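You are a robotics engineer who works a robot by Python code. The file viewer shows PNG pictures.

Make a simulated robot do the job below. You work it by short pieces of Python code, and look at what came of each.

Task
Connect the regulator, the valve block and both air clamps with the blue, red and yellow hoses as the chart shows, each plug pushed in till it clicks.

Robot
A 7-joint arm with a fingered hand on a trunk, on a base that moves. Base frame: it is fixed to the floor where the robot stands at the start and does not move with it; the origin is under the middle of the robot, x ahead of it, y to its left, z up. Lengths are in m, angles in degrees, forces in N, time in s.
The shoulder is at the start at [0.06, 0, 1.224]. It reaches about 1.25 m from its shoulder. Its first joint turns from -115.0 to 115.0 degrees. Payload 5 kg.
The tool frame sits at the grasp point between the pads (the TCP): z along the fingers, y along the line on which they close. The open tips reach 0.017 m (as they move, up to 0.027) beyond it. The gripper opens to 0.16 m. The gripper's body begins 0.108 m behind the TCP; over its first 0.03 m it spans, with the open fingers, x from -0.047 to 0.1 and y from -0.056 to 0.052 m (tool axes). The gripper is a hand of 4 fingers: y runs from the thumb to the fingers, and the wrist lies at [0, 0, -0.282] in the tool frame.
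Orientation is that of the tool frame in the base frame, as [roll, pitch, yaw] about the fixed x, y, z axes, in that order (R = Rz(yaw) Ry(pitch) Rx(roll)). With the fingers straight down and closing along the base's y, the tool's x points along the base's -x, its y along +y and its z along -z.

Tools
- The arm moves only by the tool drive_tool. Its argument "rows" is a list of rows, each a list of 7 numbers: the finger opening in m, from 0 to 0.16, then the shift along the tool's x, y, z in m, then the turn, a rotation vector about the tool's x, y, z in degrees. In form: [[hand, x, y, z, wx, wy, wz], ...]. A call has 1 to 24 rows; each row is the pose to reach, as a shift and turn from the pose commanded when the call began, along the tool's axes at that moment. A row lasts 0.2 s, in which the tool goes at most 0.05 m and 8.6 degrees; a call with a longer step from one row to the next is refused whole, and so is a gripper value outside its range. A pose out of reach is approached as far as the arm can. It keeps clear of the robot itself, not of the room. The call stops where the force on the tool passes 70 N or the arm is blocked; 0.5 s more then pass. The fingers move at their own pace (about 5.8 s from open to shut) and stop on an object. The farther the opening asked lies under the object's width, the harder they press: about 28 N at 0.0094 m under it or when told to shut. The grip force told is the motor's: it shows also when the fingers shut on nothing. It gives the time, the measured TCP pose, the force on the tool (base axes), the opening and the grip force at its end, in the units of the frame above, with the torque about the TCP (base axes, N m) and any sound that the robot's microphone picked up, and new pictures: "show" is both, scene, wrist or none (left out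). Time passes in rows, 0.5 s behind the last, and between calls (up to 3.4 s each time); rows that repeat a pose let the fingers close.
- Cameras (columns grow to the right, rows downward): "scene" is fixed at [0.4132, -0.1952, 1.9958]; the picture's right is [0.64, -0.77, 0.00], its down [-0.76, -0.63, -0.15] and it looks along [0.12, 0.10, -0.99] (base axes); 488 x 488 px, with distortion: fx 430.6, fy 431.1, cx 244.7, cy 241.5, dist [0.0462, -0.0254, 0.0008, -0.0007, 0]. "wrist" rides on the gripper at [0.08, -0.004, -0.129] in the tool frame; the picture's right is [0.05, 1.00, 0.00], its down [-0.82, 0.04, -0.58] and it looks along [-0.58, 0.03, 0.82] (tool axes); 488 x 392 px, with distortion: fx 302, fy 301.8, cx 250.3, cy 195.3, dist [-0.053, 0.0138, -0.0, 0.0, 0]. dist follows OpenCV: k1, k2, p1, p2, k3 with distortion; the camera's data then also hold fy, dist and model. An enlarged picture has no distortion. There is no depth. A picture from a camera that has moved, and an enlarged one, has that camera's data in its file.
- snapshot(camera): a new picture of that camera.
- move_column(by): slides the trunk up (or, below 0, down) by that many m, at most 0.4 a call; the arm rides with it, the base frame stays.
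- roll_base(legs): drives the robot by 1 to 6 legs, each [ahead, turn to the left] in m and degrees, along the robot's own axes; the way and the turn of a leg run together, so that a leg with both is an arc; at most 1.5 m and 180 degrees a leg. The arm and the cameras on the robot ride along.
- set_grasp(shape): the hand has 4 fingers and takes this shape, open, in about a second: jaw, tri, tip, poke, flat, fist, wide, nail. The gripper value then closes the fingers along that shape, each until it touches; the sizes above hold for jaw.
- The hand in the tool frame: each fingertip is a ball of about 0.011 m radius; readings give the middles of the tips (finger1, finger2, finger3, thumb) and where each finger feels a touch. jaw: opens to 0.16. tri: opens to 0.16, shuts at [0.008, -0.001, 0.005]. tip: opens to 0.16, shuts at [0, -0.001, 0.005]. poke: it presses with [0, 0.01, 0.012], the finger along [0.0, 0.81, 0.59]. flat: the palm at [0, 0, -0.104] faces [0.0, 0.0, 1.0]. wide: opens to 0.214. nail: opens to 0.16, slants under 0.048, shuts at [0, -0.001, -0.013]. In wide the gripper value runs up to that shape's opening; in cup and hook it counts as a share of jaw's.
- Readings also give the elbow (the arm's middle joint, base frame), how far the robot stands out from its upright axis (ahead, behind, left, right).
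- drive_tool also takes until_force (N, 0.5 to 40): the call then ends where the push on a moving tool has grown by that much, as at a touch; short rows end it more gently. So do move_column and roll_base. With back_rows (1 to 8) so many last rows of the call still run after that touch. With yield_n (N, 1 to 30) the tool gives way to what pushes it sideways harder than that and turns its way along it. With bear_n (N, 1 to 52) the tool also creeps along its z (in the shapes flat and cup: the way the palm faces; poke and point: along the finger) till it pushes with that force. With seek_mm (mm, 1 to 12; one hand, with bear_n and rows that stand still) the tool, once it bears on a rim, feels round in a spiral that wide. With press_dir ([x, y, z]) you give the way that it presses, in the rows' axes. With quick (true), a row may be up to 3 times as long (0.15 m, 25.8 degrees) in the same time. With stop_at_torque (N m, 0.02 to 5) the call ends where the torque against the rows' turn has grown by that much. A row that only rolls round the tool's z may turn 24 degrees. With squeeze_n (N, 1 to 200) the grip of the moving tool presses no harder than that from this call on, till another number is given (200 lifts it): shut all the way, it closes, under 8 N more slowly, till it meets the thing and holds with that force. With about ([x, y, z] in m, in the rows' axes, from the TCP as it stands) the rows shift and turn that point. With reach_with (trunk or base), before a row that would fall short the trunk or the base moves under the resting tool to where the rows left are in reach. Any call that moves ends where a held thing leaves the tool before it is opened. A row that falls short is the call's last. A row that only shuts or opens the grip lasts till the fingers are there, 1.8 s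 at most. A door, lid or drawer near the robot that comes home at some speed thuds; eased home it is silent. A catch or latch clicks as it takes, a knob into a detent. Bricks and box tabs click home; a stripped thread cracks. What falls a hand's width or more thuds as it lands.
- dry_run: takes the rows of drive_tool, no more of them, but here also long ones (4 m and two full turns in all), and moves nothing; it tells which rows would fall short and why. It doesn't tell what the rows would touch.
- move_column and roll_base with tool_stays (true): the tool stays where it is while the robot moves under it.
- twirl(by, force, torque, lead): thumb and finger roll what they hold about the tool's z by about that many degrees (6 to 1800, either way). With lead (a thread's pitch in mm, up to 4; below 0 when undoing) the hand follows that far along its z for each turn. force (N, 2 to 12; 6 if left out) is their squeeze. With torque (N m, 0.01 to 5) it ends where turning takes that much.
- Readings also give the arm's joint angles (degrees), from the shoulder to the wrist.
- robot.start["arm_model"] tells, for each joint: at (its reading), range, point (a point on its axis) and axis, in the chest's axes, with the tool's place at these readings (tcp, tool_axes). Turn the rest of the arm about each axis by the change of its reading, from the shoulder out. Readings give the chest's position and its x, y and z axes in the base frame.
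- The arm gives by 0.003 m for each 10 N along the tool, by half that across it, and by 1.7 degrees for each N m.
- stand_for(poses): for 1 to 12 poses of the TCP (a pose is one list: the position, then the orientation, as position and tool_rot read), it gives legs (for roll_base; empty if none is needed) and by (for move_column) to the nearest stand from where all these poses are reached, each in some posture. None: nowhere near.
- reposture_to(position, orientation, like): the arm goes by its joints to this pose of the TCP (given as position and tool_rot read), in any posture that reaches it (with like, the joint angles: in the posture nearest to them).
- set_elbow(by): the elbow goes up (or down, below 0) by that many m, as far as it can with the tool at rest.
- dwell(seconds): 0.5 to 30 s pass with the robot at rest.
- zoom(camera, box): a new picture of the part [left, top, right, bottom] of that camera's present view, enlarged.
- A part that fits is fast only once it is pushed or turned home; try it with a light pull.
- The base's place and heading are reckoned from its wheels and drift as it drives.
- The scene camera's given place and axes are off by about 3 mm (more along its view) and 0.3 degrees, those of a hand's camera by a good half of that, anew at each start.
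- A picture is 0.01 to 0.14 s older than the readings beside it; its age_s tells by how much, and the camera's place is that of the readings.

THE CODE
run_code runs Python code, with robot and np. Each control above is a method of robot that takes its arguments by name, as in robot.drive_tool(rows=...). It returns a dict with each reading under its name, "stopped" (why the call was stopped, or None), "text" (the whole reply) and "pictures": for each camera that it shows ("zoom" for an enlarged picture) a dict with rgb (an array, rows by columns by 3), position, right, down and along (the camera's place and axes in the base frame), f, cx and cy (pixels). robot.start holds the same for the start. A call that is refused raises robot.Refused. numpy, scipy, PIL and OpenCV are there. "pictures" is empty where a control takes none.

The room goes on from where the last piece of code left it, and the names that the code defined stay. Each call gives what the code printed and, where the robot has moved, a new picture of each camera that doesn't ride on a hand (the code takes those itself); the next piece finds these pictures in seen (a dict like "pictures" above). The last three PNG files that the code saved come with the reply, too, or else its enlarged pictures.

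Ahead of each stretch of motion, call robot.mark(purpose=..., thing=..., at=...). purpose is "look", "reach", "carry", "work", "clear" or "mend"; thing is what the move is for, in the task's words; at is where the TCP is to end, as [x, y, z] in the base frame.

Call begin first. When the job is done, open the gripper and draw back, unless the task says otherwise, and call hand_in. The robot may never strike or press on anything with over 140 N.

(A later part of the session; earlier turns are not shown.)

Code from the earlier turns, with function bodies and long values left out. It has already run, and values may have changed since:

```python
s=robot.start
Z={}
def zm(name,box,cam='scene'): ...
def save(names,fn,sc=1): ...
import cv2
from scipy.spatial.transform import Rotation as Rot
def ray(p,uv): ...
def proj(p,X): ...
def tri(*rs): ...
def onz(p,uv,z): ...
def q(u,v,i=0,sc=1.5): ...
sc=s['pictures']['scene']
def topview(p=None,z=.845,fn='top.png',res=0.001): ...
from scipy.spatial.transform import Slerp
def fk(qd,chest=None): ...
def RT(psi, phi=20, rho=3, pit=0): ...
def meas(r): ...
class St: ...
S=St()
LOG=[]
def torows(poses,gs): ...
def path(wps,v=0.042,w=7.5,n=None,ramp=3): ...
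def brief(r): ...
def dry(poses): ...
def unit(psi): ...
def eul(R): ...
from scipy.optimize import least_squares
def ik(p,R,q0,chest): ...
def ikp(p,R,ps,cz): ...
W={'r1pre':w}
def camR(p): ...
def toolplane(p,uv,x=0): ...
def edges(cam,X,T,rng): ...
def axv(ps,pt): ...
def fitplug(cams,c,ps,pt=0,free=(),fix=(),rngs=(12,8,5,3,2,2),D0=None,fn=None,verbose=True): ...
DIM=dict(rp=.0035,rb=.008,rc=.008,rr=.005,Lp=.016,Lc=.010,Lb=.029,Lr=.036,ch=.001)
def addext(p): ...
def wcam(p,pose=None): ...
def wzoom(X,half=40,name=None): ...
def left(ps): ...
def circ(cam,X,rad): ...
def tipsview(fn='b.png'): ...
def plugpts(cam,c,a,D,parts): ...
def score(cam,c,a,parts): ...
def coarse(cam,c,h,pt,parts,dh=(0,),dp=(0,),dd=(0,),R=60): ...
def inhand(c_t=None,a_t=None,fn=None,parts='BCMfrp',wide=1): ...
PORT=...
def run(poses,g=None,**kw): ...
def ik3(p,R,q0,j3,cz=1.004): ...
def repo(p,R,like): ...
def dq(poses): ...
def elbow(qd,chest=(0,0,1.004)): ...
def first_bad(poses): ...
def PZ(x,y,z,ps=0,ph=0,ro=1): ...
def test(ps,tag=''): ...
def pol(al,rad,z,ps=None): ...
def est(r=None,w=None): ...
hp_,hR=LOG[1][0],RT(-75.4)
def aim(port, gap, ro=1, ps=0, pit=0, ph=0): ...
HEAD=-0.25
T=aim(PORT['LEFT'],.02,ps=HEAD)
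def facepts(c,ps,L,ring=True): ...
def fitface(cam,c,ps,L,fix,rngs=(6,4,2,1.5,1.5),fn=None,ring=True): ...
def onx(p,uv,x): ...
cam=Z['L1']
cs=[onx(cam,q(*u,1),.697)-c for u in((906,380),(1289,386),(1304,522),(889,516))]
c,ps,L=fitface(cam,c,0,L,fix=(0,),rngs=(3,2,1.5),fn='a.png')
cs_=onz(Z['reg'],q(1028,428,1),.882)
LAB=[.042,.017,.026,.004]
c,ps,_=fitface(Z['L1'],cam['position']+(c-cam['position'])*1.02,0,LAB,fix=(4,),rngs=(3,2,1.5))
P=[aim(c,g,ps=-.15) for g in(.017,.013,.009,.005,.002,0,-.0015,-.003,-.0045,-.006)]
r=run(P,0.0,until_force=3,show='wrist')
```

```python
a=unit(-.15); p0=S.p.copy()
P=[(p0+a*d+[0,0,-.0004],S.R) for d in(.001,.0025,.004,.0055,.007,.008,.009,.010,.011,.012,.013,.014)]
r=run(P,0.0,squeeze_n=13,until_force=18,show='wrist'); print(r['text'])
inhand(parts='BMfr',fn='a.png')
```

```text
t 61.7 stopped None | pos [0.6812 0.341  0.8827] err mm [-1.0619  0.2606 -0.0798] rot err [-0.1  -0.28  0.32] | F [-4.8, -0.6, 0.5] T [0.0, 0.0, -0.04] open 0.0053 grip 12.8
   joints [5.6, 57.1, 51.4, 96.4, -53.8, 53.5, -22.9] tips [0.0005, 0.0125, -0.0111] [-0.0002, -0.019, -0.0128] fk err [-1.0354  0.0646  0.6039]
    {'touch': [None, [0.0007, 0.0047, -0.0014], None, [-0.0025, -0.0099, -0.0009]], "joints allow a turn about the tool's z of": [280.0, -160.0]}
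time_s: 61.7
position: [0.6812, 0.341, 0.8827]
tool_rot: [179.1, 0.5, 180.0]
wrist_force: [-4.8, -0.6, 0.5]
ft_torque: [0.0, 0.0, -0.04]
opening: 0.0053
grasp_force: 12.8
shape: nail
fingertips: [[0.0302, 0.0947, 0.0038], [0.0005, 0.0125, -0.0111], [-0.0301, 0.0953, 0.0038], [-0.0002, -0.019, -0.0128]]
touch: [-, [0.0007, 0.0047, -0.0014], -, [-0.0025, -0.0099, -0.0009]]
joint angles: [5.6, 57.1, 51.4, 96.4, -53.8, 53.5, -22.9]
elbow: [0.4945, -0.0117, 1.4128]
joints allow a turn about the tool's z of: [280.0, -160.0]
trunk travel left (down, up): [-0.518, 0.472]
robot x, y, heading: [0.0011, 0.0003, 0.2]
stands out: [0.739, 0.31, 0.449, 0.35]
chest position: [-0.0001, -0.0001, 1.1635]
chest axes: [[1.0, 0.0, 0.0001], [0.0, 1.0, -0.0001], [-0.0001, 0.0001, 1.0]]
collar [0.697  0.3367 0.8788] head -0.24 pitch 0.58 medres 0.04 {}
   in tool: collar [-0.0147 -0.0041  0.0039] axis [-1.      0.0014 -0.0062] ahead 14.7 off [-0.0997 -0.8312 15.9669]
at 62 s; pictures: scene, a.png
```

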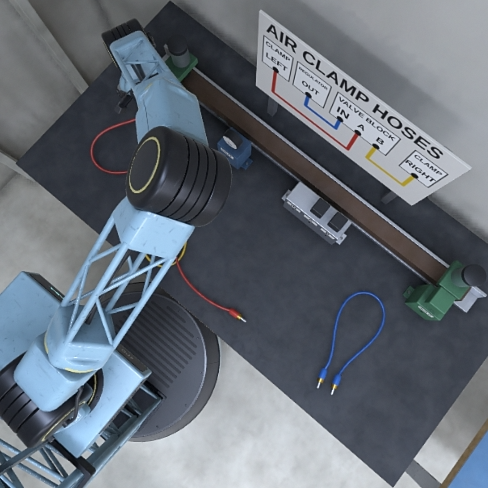

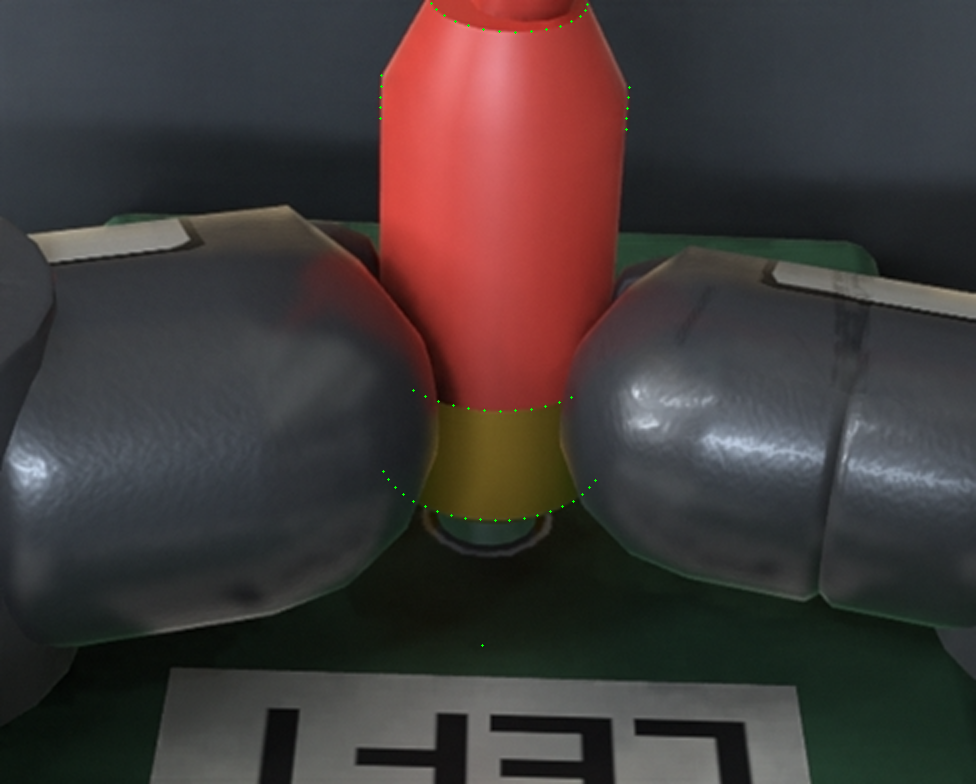

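```python
def face(name,ring=False,fn=None,rngs=(14,10,6,3,2,1.5)):
    cam=wzoom(PORT[name]+[0,0,.014],58,'f'); return fitface(cam,PORT[name],-.1,LAB,fix=(4,5,6,7),rngs=rngs,ring=ring,fn=fn)[0]
LAB=[.042,.01704,.02609,.00407]
cf=face('LEFT'); cc=S.p+S.R@S.ct; print('gap',(cf-cc)*1e3)
p0=S.p.copy(); p1=p0+[-.011,0,-.0125]
robot.mark(purpose='mend',thing='red plug: grip it with the pads',at=list(map(float,p1)))
P=[(p0-a*.001,S.R)]*4+[(p0+(p1-p0)*t,S.R) for t in(.3,.7,1,1)]
r=run(P,0.023,show='wrist')
inhand(S.R.T@(cc-S.p),S.at,parts='BCMfr',fn='a.png'); cf=face('LEFT'); cc=S.p+S.R@S.ct; print('gap',(cf-cc)*1e3); print(r['fingertips'])
```

```text
face [701.87 336.64 878.89] head -0.43 [42.   17.04 26.09  4.07] res 0.13
gap [ 4.9187 -0.0262  0.0455]
t 63.8 stopped None | pos [0.6721 0.3414 0.8715] err mm [0.8381 0.6606 1.2202] rot err [-0.2  -0.28  0.32] | F [-0.5, 0.3, 0.4] T [-0.01, -0.03, -0.02] open 0.0218 grip 0.0
   joints [5.7, 57.9, 51.5, 97.9, -55.8, 52.5, -20.9] tips [0.0004, 0.022, -0.0115] [-0.0001, -0.0241, -0.0138] fk err [0.4438 0.2403 0.0052]
    {"joints allow a turn about the tool's z of": [280.0, -160.0]}
collar [0.6958 0.3364 0.8793] head -0.55 pitch 0.83 medres 0.01 {}
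   in tool: collar [-0.0246 -0.004  -0.009 ] axis [-0.9999 -0.0039 -0.0107] ahead 24.7 off [-0.0302 -2.8803  3.8745]
face [700.56 336.38 879.44] head -0.49 [42.   17.04 26.09  4.07] res 0.04
gap [ 4.7545 -0.0411  0.0984]
[[0.0301, 0.1241, -0.0145], [0.0004, 0.022, -0.0115], [-0.0305, 0.1225, -0.013], [-0.0001, -0.0241, -0.0138]]
at 64 s; pictures: scene, a.png
```

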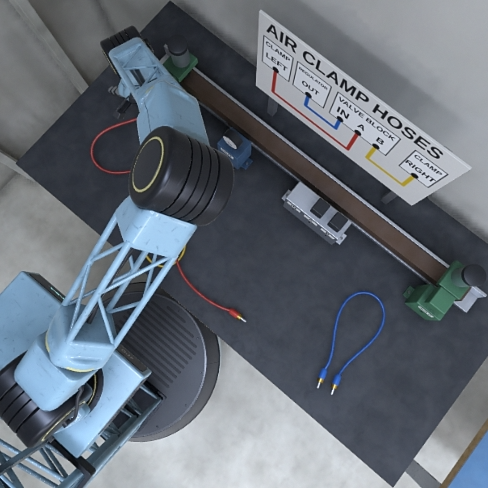

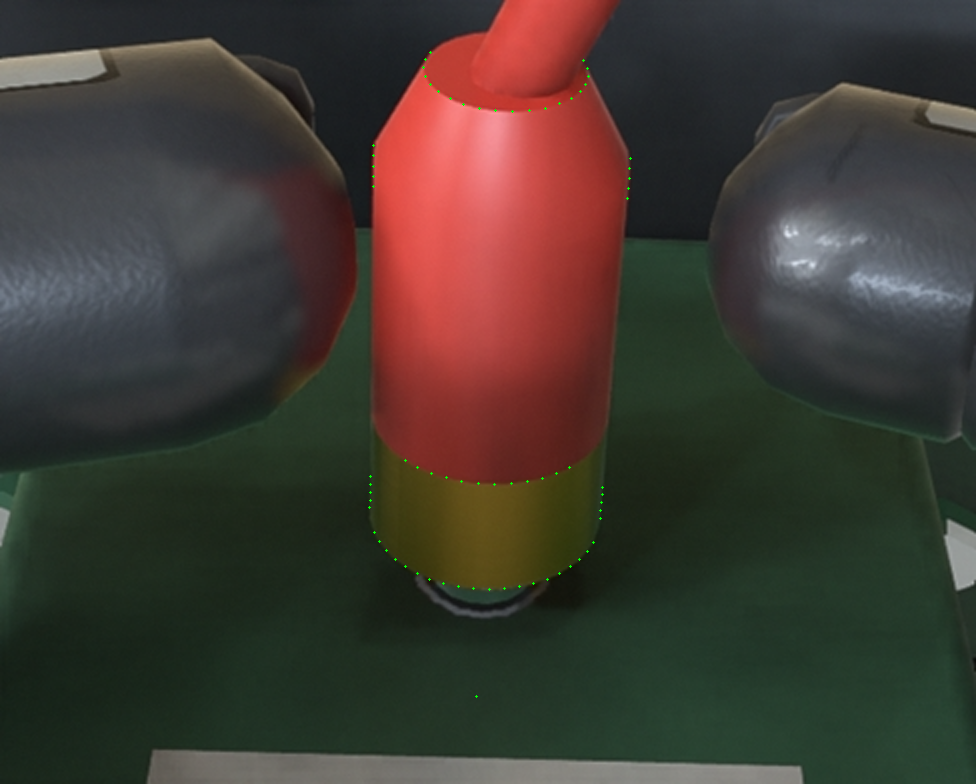

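```python
p0=S.p+[0,-.0008,-.0005]
robot.mark(purpose='work',thing='push the red plug home in the LEFT clamp',at=list(map(float,p0+a*.007)))
r=run([(p0,S.R)]*4,0.0,squeeze_n=200)
P=[(p0+a*d,S.R) for d in np.arange(1,10)*.001]
r=run(P,0.0,until_force=25,show='wrist'); print(r['fingertips'])
inhand(parts='BCMfr',fn='a.png'); cf=face('LEFT'); cc=S.p+S.R@S.ct; print('gap',(cf-cc)*1e3)
```

```text
t 65.8 stopped None | pos [0.671  0.3401 0.8692] err mm [-0.2619  0.1606 -0.5798] rot err [-0.2  -0.28  0.32] | F [-1.5, -0.8, 1.2] T [-0.01, -0.02, -0.03] open 0.0101 grip 28.4
   joints [5.8, 57.8, 51.4, 98.0, -55.8, 52.4, -20.8] tips [0.0002, 0.013, -0.013] [0.0, -0.0178, -0.0148] fk err [ 0.8704 -0.7485  0.5105]
    {'mean force': [-0.89, -0.93, 0.11], 'touch': [None, [-0.0005, 0.0078, -0.0154], None, [-0.0005, -0.0086, -0.0158]], "joints allow a turn about the tool's z of": [280.0, -160.0]}
t 67.7 stopped None | pos [0.6772 0.3403 0.869 ] err mm [-3.0619  0.3842 -0.7798] rot err [-0.2  -0.38  0.22] | F [-12.0, -2.1, 0.1] T [0.06, -0.16, -0.08] open 0.0099 grip 28.2
   joints [5.6, 58.1, 51.2, 97.2, -55.7, 52.6, -21.3] tips [0.0002, 0.013, -0.013] [0.0, -0.0178, -0.0148] fk err [-3.3308 -0.312  -0.3757]
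    {'touch': [None, [-0.0001, 0.0067, -0.0145], None, [0.0, -0.0085, -0.0164]], "joints allow a turn about the tool's z of": [280.0, -160.0], 'heard': 'snap'}
[[0.0305, 0.0951, 0.0038], [0.0002, 0.013, -0.013], [-0.0297, 0.0936, 0.0055], [0.0, -0.0178, -0.0148]]
collar [0.7044 0.3368 0.8806] head -0.90 pitch -1.65 medres 0.01 {}
   in tool: collar [-0.0242 -0.0028 -0.0108] axis [-0.9994 -0.0108  0.0325] ahead 24.4 off [ 0.0762 -0.107   2.3068]
face [704.89 336.58 874.74] head 1.68 [42.   17.04 26.09  4.07] res 0.12
gap [ 0.4893 -0.2467 -5.8821]
at 68 s; pictures: scene, a.png
```

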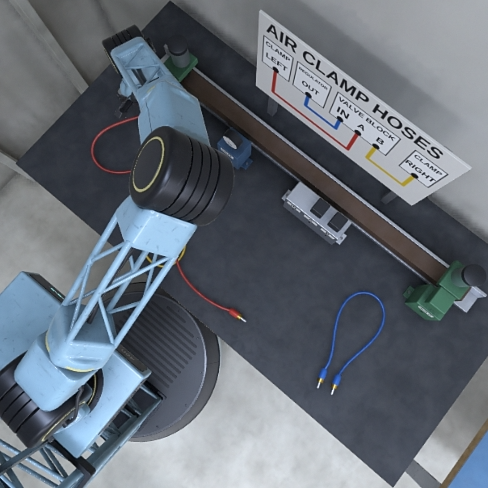

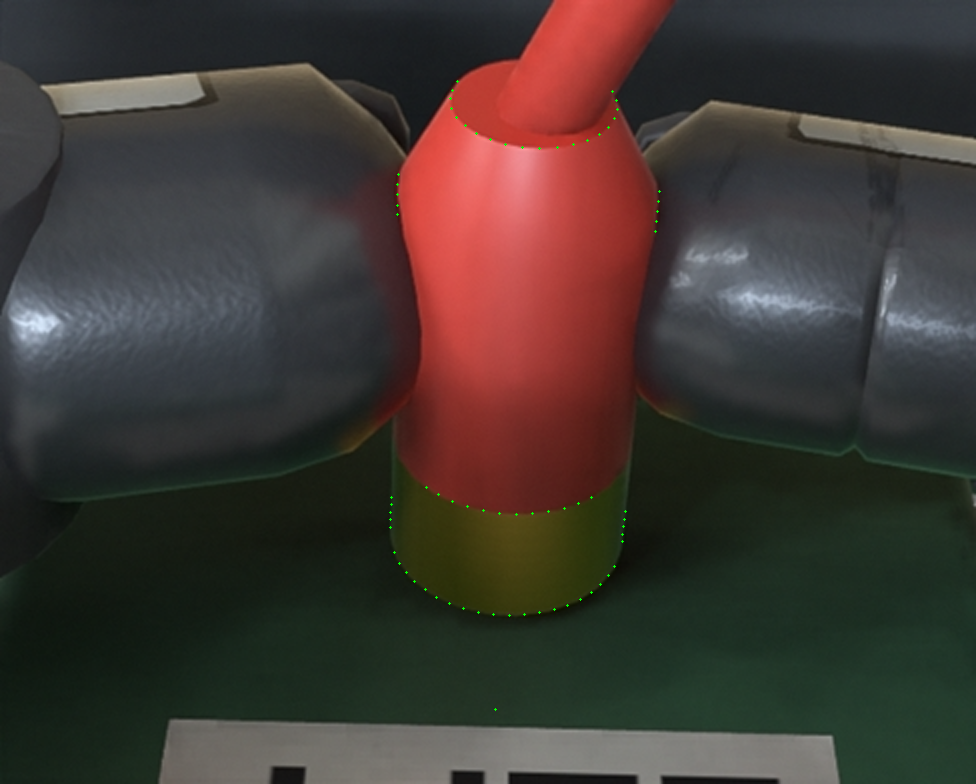

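```python
p0=S.p.copy()
robot.mark(purpose='work',thing='try the red plug with a light pull',at=list(map(float,p0-a*.0045)))
r=run([(p0-a*d,S.R) for d in(.002,.0035,.0048,.0048,.0048)],0.0)
inhand(parts='BCMfr'); cf=face('LEFT',fn='a.png'); cc=S.p+S.R@S.ct; print('gap',(cf-cc)*1e3)
def szoom(X,half=40,name='s'):
    u=proj(sc,X); return zm(name,[int(u[0]-half),int(u[1]-half),int(u[0]+half),int(u[1]+half)])
def scplug(xy,h,fn=None,dh=30):
    c=np.array([xy[0],xy[1],.848]); p=szoom(c-.015*unit(h))
    c,h,_=coarse(p,c,h,0,'bcmp',np.arange(-dh,dh+.1,3),R=70); c=onz(p,proj(p,c),.848)
    return fitplug([(p,'bm')],c,h,fix=(2,4),rngs=(4,3,2,2),fn=fn)[:2]
c2,h2=scplug((.388,-.2),-88,fn='b.png')
```

```text
t 68.8 stopped None | pos [0.6768 0.3402 0.869 ] err mm [ 1.3381  0.2716 -0.7798] rot err [-0.2  -0.38  0.22] | F [-1.2, -0.7, -0.6] T [-0.02, -0.02, -0.07] open 0.0099 grip 28.4
   joints [5.6, 58.0, 51.2, 97.3, -55.6, 52.5, -21.3] tips [0.0002, 0.013, -0.013] [0.0, -0.0178, -0.0148] fk err [1.4731 0.2044 0.2258]
    {'mean force': [-2.49, -0.8, -0.03], 'touch': [None, [-0.0004, 0.0072, -0.0149], None, [0.0004, -0.0101, -0.0158]], "joints allow a turn about the tool's z of": [280.0, -160.0]}
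collar [0.7001 0.337  0.8803] head -0.69 pitch -1.73 medres 0.01 {}
   in tool: collar [-0.0247 -0.0026 -0.0105] axis [-0.9994 -0.0072  0.0339] ahead 24.9 off [ 0.0874 -0.0566  2.5663]
face [700.22 336.94 879.93] head -0.41 [42.   17.04 26.09  4.07] res 0.07
gap [ 0.1112 -0.0314 -0.3903]
collar [ 0.3887 -0.2025  0.848 ] head -85.72 pitch -0.00 medres 0.04 {}
at 69 s; pictures: scene, a.png, b.png
```

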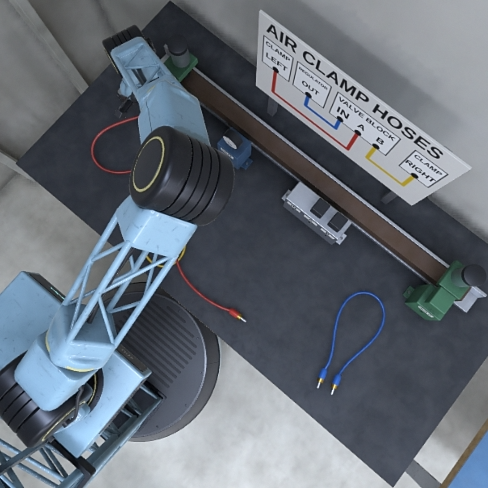

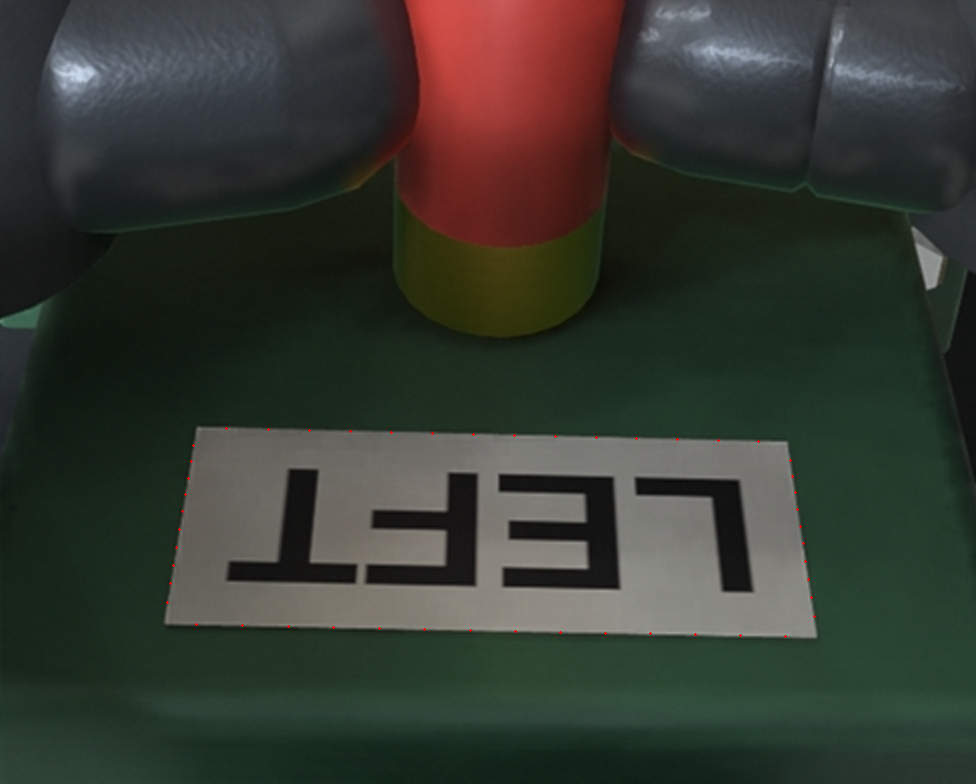

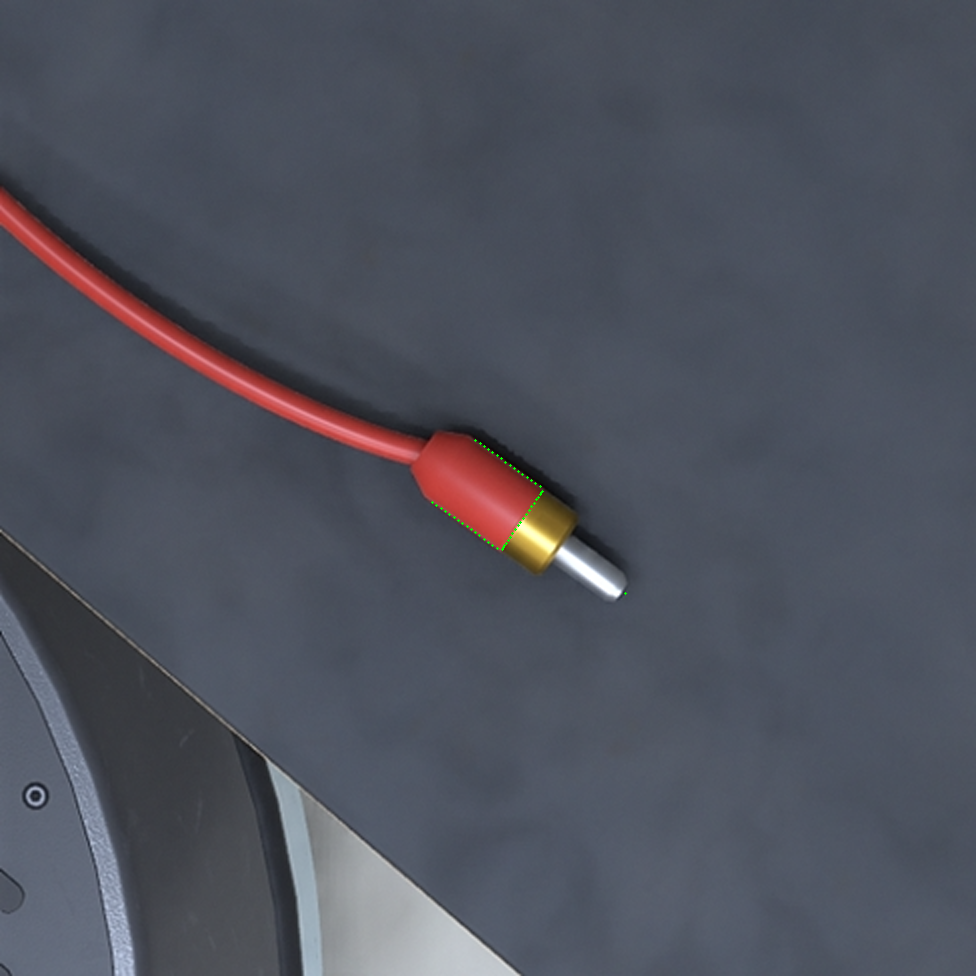

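```python
p0=S.p.copy()
r=run([(p0-a*d,S.R) for d in(.0012,.0022,.0022,.0022)],0.0)
inhand(parts='BCMfr'); cf=face('LEFT'); cc=S.p+S.R@S.ct; gap=(cf-cc)*1e3; print('gap',gap)
assert gap[0]<1 and r['wrist_force'][0]>1.5
def grasp_pose(c,h,back=.021,ro=3,z=.840):
    R=RT(h,0,ro); g=c-back*unit(h)+.002*left(h); g[2]=z; return g,R
g,R=grasp_pose(c2,h2)
robot.mark(purpose='clear',thing='red plug in the LEFT clamp',at=list(map(float,p0+[-.01,0,.04])))
R0=S.R.copy(); keep=(S.p.copy(),S.R.copy()); S.p=p0.copy()
P1=[(p0,R0)]*3
P2=path([(p0+[-.008,0,.035],R0),PZ(.60,.24,.96,-15,0,2),PZ(.45,-.12,.93,-70,0,3),(g+[0,0,.035],R)],v=.042,ramp=3); S.p,S.R=keep
print(len(P2)); test((P1+P2)[1:]+[(g,R)] if len(P2)<=21 else P2[::2]+[(g,R)])
```

```text
t 69.7 stopped None | pos [0.6763 0.3398 0.8693] err mm [ 3.0381 -0.1342 -0.4798] rot err [-0.1  -0.18  0.22] | F [3.4, -1.0, 1.1] T [0.04, 0.13, -0.02] open 0.0097 grip 28.2
   joints [5.6, 58.0, 51.3, 97.3, -55.5, 52.6, -21.4] tips [0.0002, 0.013, -0.013] [0.0, -0.0178, -0.0148] fk err [3.0578 0.8863 0.8062]
    {'mean force': [4.25, -1.67, 0.19], 'touch': [None, [-0.0002, 0.0065, -0.0148], None, [0.0003, -0.0087, -0.0155]], "joints allow a turn about the tool's z of": [280.0, -160.0]}
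collar [0.6981 0.337  0.8803] head -0.65 pitch -1.90 medres 0.02 {}
   in tool: collar [-0.0249 -0.0026 -0.0105] axis [-0.9993 -0.0064  0.0369] ahead 25.1 off [ 0.0935 -0.0515  2.5218]
face [698.25 336.98 879.8 ] head -0.40 [42.   17.04 26.09  4.07] res 0.04
gap [ 0.1421 -0.0252 -0.4844]
19
 ok
at 70 s; pictures: scene, 212_zoom.png, 213_zoom.png
```

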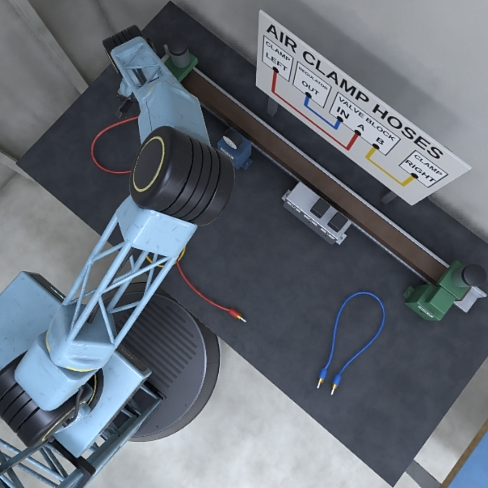

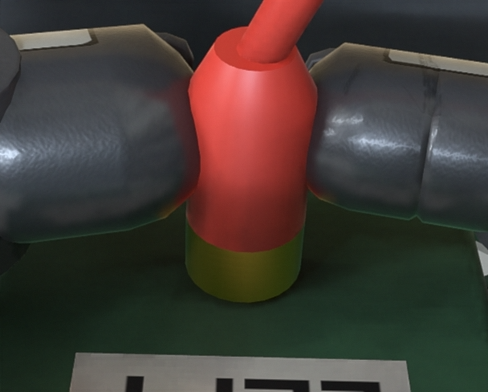

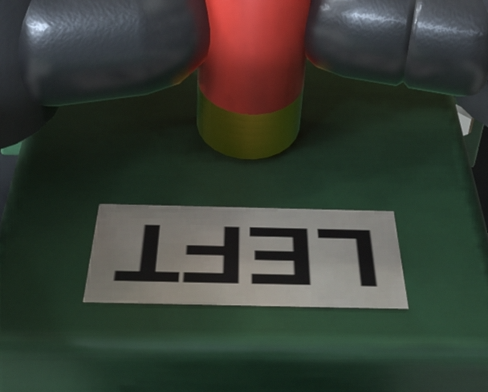

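```python
def grasp_pose(c,h,back=.021,ro=0.5,z=.840):
    R=RT(h,0,ro); g=c-back*unit(h)+.002*left(h); g[2]=z; return g,R
def release(p0,up=(-.008,0,.035),g=.028):
    R0=S.R.copy(); u=np.array(up)
    return run([(p0,R0)]*2+[(p0+u*t,R0) for t in(.15,.5,1)],g)
g,R=grasp_pose(c2,h2)
release(p0)
robot.mark(purpose='reach',thing='second plug of the red hose',at=list(map(float,g)))
P=path([PZ(.60,.24,.96,-15,0,1),PZ(.45,-.12,.93,-70,0,1),(g+[0,0,.035],R)],v=.04,ramp=3)
r=run(P,.028,show='wrist'); print(est(r,r['pictures']['wrist'])[0]-S.p)
def wplug(c,h,fn=None,parts='bcmfr'):
    c=np.array([c[0],c[1],.8452])+.002*unit(h); p=wzoom(c-.015*unit(h),50,'wp')
    c,h,pt=coarse(p,c,h,0,parts,np.arange(-6,6.1,2),(0,),(-.004,0,.004),R=70)
    return fitplug([(p,parts)],c,h,pt,rngs=(6,4,3,2,2),fn=fn)[:3]
c,h,pt=wplug(c2,h2,'a.png'); topview()
```

```text
t 71.2 stopped None | pos [0.668  0.3414 0.9048] err mm [0.5381 1.4716 0.0202] rot err [-0.1  -0.28  0.32] | F [-0.3, -0.5, -0.1] T [0.04, 0.04, -0.04] open 0.0288 grip 0.1
   joints [6.6, 54.9, 52.9, 98.5, -53.0, 54.0, -22.2] tips [0.0001, 0.0246, -0.0119] [0.0001, -0.0266, -0.0136] fk err [1.2256 0.1328 0.7241]
    {"joints allow a turn about the tool's z of": [280.0, -160.0]}
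t 75.6 stopped None | pos [ 0.3918 -0.1813  0.8751] err mm [2.6875 0.1033 0.1   ] rot err [0.1  0.01 0.32] | F [-0.8, -0.1, 0.7] T [-0.01, 0.03, 0.02] open 0.0289 grip 0.1
   joints [54.4, 26.9, 28.0, 144.7, -49.2, 16.0, 14.3] tips [0.0001, 0.0246, -0.0119] [0.0001, -0.0266, -0.0136] fk err [2.5134 0.0078 1.2526]
    {"joints allow a turn about the tool's z of": [280.0, -210.0]}
[0.0021 0.0002 0.0009]
collar [ 0.3861 -0.2029  0.8428] head -86.01 pitch -0.84 medres 0.07 {}
at 76 s; pictures: scene, a.png, top.png
```

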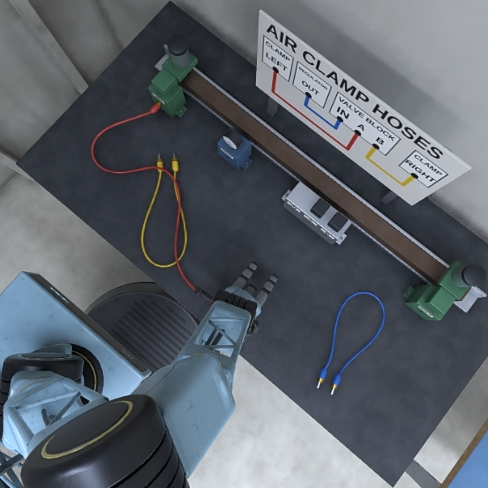

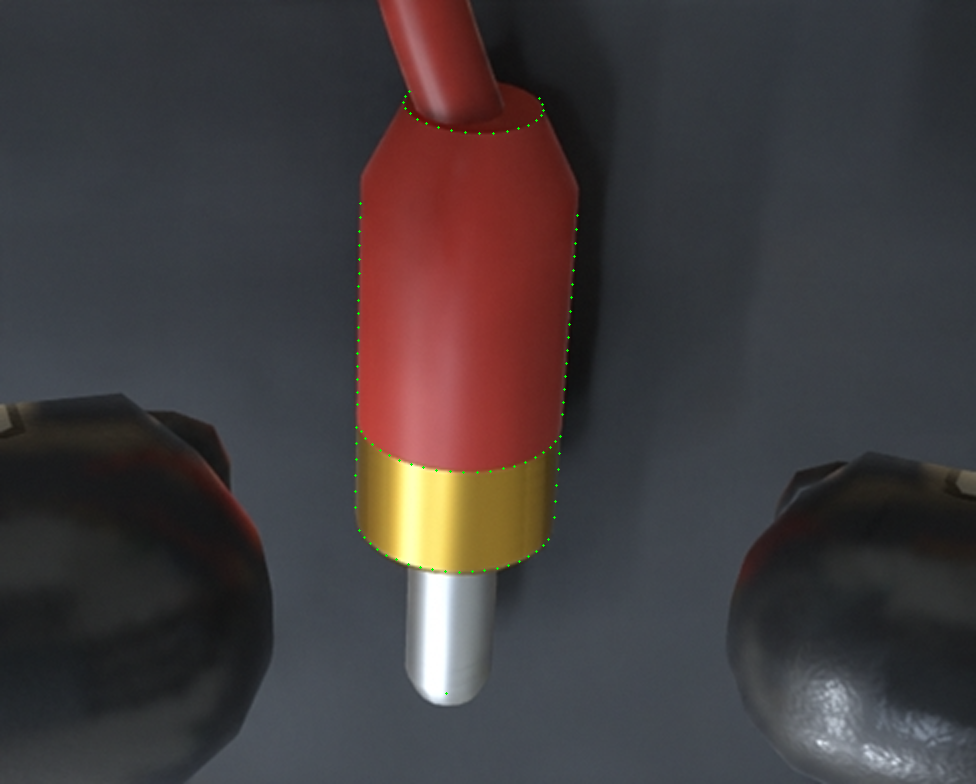

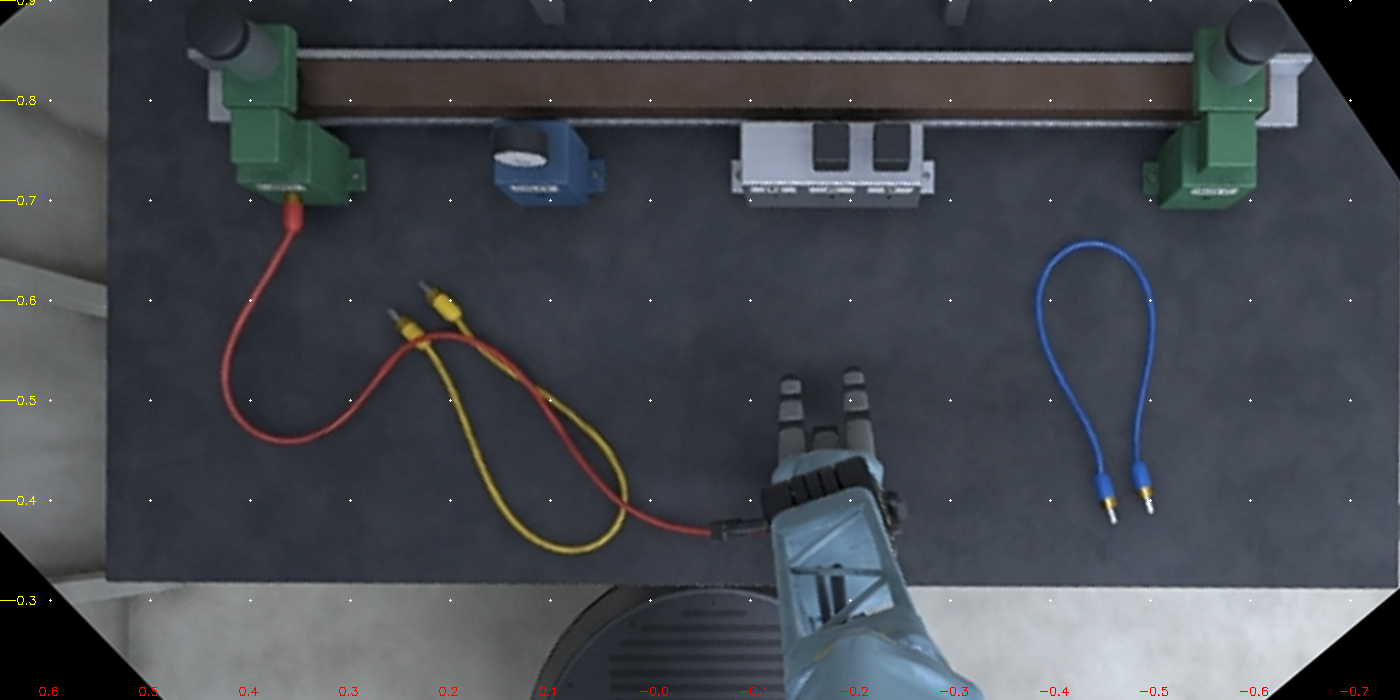

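```python
def descend(c,h,back=.024,g_=None,ro=.5):
    g,R=grasp_pose(c,h,back,ro); z0=S.p[2]-g[2]
    hs=[z for z in(.05,.045,.04,.035,.03,.025,.02,.015,.011,.0075,.005,.003,.0015,0,-.001,-.002,-.003,-.004,-.005) if z<z0-.002]
    off=S.p-g; off[2]=0; sl=Slerp([0,1],Rot.from_matrix([S.R,R]))
    P=[(g+[0,0,z]+off*max(0,1-(i+1)/3),sl(min(1,(i+1)/3)).as_matrix()) for i,z in enumerate(hs)]
    r=run(P,g_,until_force=3)
    if r['stopped']: S.p=np.array([g[0],g[1],est()[0][2]]);S.R=R
    return r
r=descend(c+[.001,0,0],h,back=.025)
assert S.p[2]<.844
p0=S.p-[0,0,.0005]
r=run([(p0,S.R)]*3,.0105,squeeze_n=8); print(r['fingertips'])
inhand(np.array([-.025,-.003,-.005]),np.array([-1.,0,0]),parts='CMfrp',fn='a.png')
```

```text
t 79.1 stopped stopped in row 15: the force on the tool changed by as much as was asked; the commanded pose now lies on the row's line, as far along as the tool got | pos [ 0.39   -0.1779  0.8395] err mm [0.3376 0.0208 0.13  ] rot err [ 0.07  0.09 -0.08] | F [0.2, 0.4, 1.6] T [-0.01, 0.01, 0.02] open 0.0289 grip 0.0
   joints [42.5, 30.7, 15.2, 144.8, -57.1, 9.0, 23.2] tips [0.0001, 0.0246, -0.0119] [0.0, -0.0256, -0.0141] fk err [-0.3376 -0.0208 -0.13  ]
    {'touch': [None, None, None, [0.0001, -0.0271, -0.0027]], "joints allow a turn about the tool's z of": [280.0, -220.0], 'stopped in row 15': "the force on the tool changed by as much as was asked; the commanded pose now lies on the row's line, as far along as the tool got"}
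t 81.1 stopped None | pos [ 0.3919 -0.1776  0.8398] err mm [4.5087 0.2581 1.2229] rot err [ 0.08 -1.2   0.11] | F [4.2, 1.3, 6.0] T [0.09, -0.67, -0.05] open 0.0108 grip 2.6
   joints [42.2, 30.2, 14.3, 145.2, -57.8, 7.3, 23.6] tips [-0.0002, 0.0145, -0.0127] [-0.0007, -0.0186, -0.0137] fk err [ 4.1268 -0.5026  2.7345]
    {'mean force': [2.7, 0.53, 4.62], 'touch': [[0.0295, 0.1119, 0.0039], [-0.0001, 0.0062, -0.0114], [-0.0294, 0.1106, 0.0042], [-0.0004, -0.0092, -0.0117]], "joints allow a turn about the tool's z of": [280.0, -220.0]}
[[0.0297, 0.1119, -0.0039], [-0.0002, 0.0145, -0.0127], [-0.03, 0.1119, -0.0041], [-0.0007, -0.0186, -0.0137]]
collar [ 0.3861 -0.2029  0.8423] head -86.05 pitch -1.37 medres 0.11 {}
   in tool: collar [-0.0249 -0.003  -0.0037] axis [-0.9997 -0.0008  0.0239] ahead 24.7 off [ 0.2135 -0.9602  8.9053]
at 81 s; pictures: scene, a.png
```

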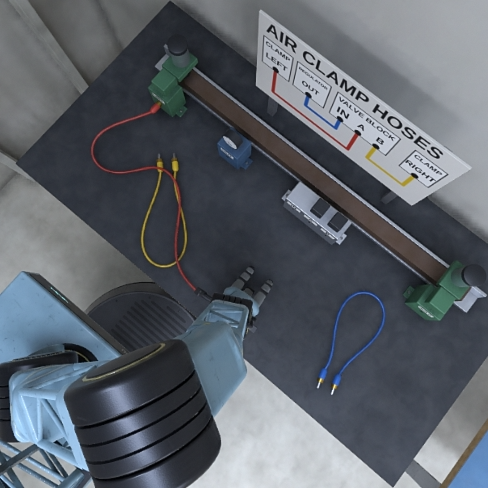

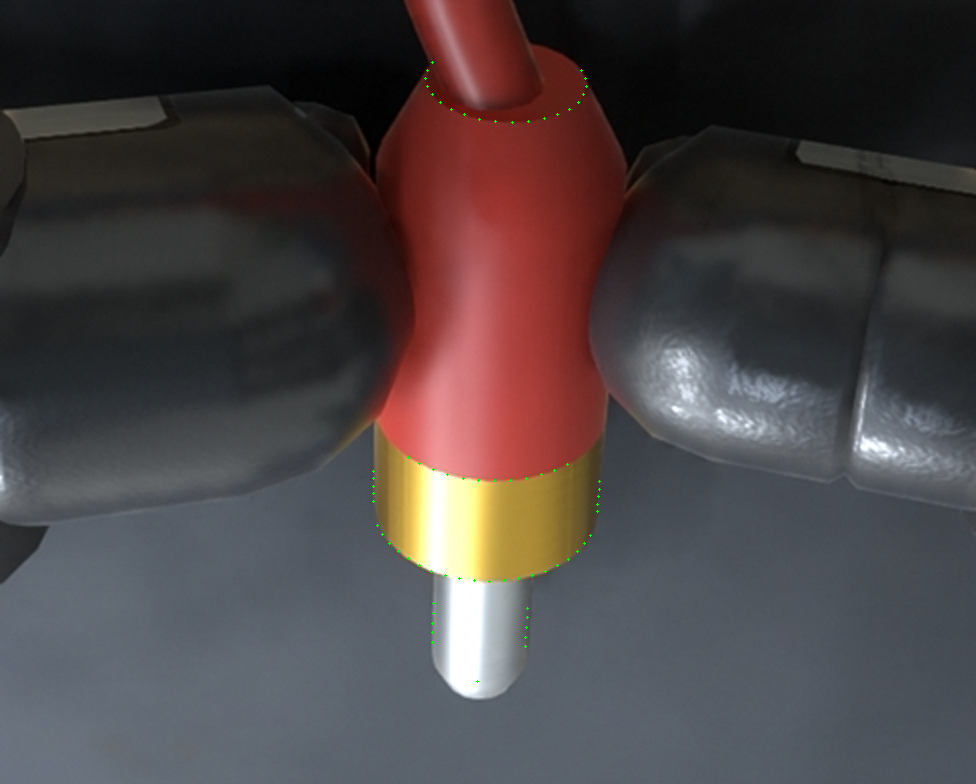

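```python
def tp(p,uv,x,pose):
    o,d=ray(p,uv);o=pose[1].T@(o-pose[0]);d=pose[1].T@d;return (o+d*(x-o[0])/d[0]).round(4)
I_=(np.zeros(3),np.eye(3)); wt=wcam(W['r1pre'],I_)
print('f2 open DIP',tp(wt,q(648,283),.0105,I_))
print('f1 gripping DIP',tp(wt,q(935,255,0,2),.0405,I_))
print('f2 nail-grip DIP, PIP',tp(wt,q(657,363,0,2),.0105,I_),tp(wt,q(815,440,0,2),.0115,I_))
print('f2 nail-28 DIP, PIP',tp(wt,q(708,371,0,2),.0105,I_),tp(wt,q(858,465,0,2),.0115,I_))
print('f2 tip-28 DIP, PIP',tp(wt,q(505,263),.0105,I_),tp(wt,q(597,342),.0115,I_))
print('thumb grip DIP, PIP, outer',tp(wt,q(308,347,0,2),.013,I_),tp(wt,q(108,440,0,2),.016,I_),tp(wt,q(30,470,0,2),.015,I_))
hp_=(np.array([.4955,-.1526,.8622]),RT(-75.44))
print('f3 splayed PIP, DIP',tp(Z['h'],q(655,162,0,1.8),-.0415,hp_),tp(Z['h'],q(728,92,0,1.8),-.0405,hp_),'f2 PIP',tp(Z['h'],q(550,298,0,1.8),-.0115,hp_))
wv,vv=Z['wvalve'],Z['valve']
for n,a_,b_ in(('solB top front right',(1031,441),(594,528)),('solB top front left',(1134,445),(500,456)),('solA top front right',(1218,448),(430,402)),('solB bottom front right',(1006,355),(572,552)),('solB bottom front left',(1110,357),(478,482))):
    print(n,tri(ray(wv,q(*a_,1)),ray(vv,q(*b_)))[0]-PORT['A'])
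print('block top left',onz(vv,q(105,240),.922)-onz(vv,q(312,459),.882),'right',onz(vv,q(579,617),.922)-onz(vv,q(312,459),.882))
szoom(S.p+[.05,0,.08],55,'h2'); save([robot.snapshot(camera='wrist')['pictures']['wrist']['rgb'],'h2'],'a.png',1.5)
```

```text
f2 open DIP [ 0.0105  0.0807 -0.0189]
f1 gripping DIP [ 0.0405  0.0818 -0.0209]
f2 nail-grip DIP, PIP [ 0.0105  0.034  -0.0169] [ 0.0115  0.0583 -0.043 ]
f2 nail-28 DIP, PIP [ 0.0105  0.0448 -0.0192] [ 0.0115  0.0635 -0.0497]
f2 tip-28 DIP, PIP [ 0.0105  0.039  -0.0113] [ 0.0115  0.0527 -0.0479]
thumb grip DIP, PIP, outer [ 0.013  -0.041  -0.0207] [ 0.016  -0.0635 -0.0561] [ 0.015  -0.0725 -0.0626]
f3 splayed PIP, DIP [-0.0415  0.0798 -0.0607] [-0.0405  0.1076 -0.0298] f2 PIP [-0.0115  0.0409 -0.009 ]
solB top front right [ 0.0146 -0.0706  0.073 ]
solB top front left [ 0.0144 -0.0396  0.0731]
solA top front right [ 0.0136 -0.0156  0.0741]
solB bottom front right [ 0.0138 -0.0714  0.0423]
solB bottom front left [ 0.0129 -0.0395  0.0425]
block top left [0.0023 0.0828 0.04  ] right [ 0.0017 -0.0846  0.04  ]
at 81 s; pictures: a.png
```

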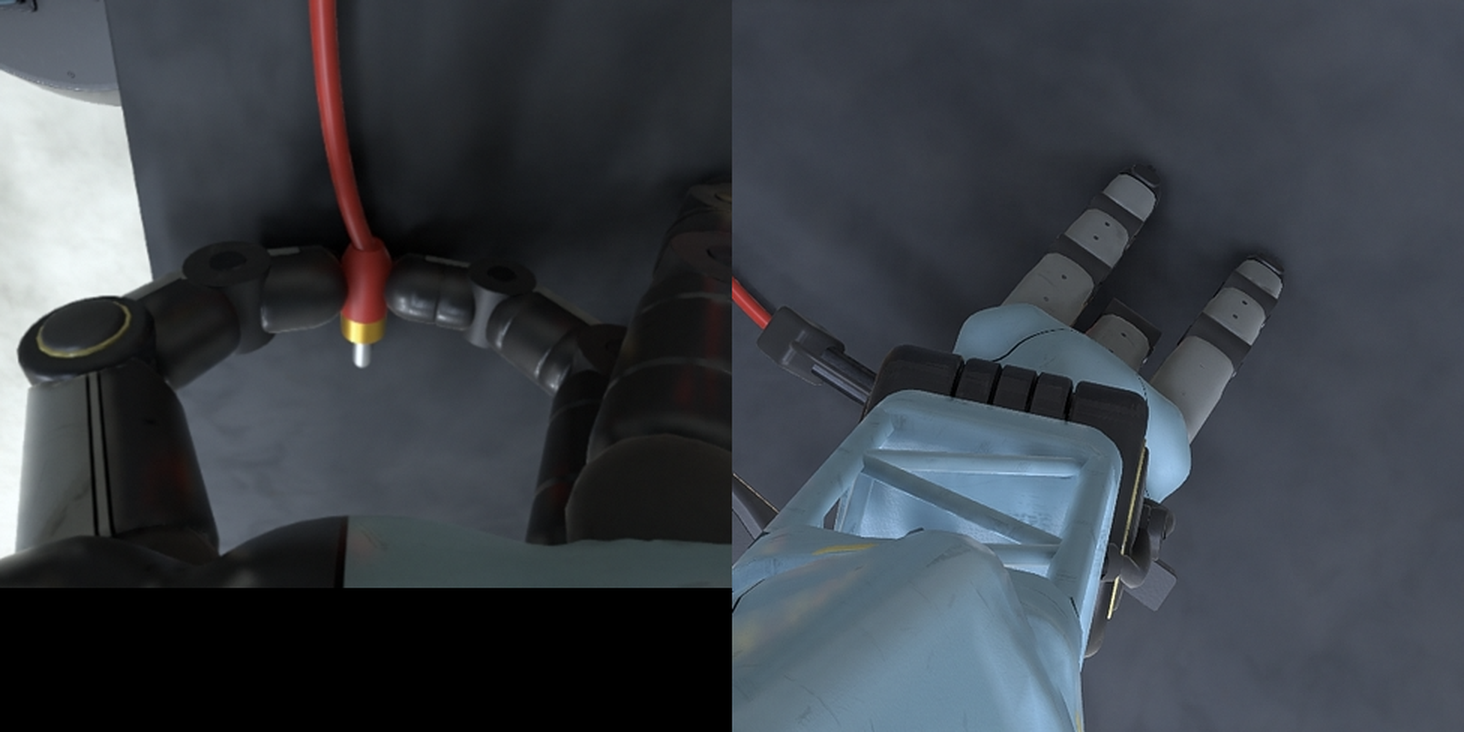

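```python
p0=S.p.copy()
r=run([(p0-[0,0,d],S.R) for d in(.0015,.003,.004,.004)],.0105)
inhand(parts='CMfrp')
robot.mark(purpose='carry',thing='red hose plug to port A',at=[.64,-.18,.878])
R0=S.R.copy(); p1=S.p.copy()
P=[(p1,R0)]+[(p0+[.002*min(1,d/.005),-d*.15,d],R0) for d in(0,.005,.012,.02,.03)]
r=run(P,0.0,squeeze_n=6); print(r['fingertips'])
inhand(parts='CMfrp',fn='a.png')
```

```text
t 82.4 stopped None | pos [ 0.3898 -0.1773  0.8396] err mm [2.4087 0.5581 5.0229] rot err [-0.02 -1.1   0.01] | F [2.1, -0.2, 11.7] T [0.05, -0.67, -0.1] open 0.0116 grip 4.1
   joints [40.7, 30.5, 12.8, 145.2, -58.3, 6.6, 24.4] tips [-0.0002, 0.0145, -0.0127] [-0.0002, -0.0196, -0.0153] fk err [3.5369 0.0515 3.7782]
    {'touch': [[0.0302, 0.1148, 0.0021], [0.0001, 0.0065, -0.0114], [-0.0301, 0.1147, 0.0018], [0.0003, -0.0138, -0.007]], "joints allow a turn about the tool's z of": [280.0, -220.0]}
collar [ 0.3865 -0.2028  0.8393] head -85.95 pitch -0.48 medres 0.13 {}
   in tool: collar [-0.0248 -0.0026 -0.0048] axis [-1.      0.001   0.0084] ahead 24.7 off [ 0.0755 -0.0884  9.0372]
t 84.1 stopped None | pos [ 0.3909 -0.1815  0.8697] err mm [1.5087 0.8581 1.1229] rot err [-0.11  0.09  0.11] | F [0.0, 0.5, -0.5] T [0.02, 0.04, 0.01] open 0.0111 grip 6.0
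   joints [51.9, 27.5, 25.1, 144.7, -50.2, 14.6, 15.7] tips [-0.0002, 0.0145, -0.0127] [0.0001, -0.0193, -0.0142] fk err [ 1.5969 -0.0345  0.5324]
    {'touch': [None, [-0.0009, 0.0064, -0.0115], None, [-0.0007, -0.0087, -0.0116]], "joints allow a turn about the tool's z of": [280.0, -210.0]}
[[0.0301, 0.1037, 0.0028], [-0.0002, 0.0145, -0.0127], [-0.0298, 0.0952, 0.0037], [0.0001, -0.0193, -0.0142]]
collar [ 0.3882 -0.2075  0.8725] head -85.92 pitch -0.52 medres 0.05 {}
   in tool: collar [-0.025  -0.0029 -0.004 ] axis [-1.      0.0016  0.0092] ahead 25.1 off [ 0.0839 -0.5142  9.2364]
at 84 s; pictures: scene, a.png
```

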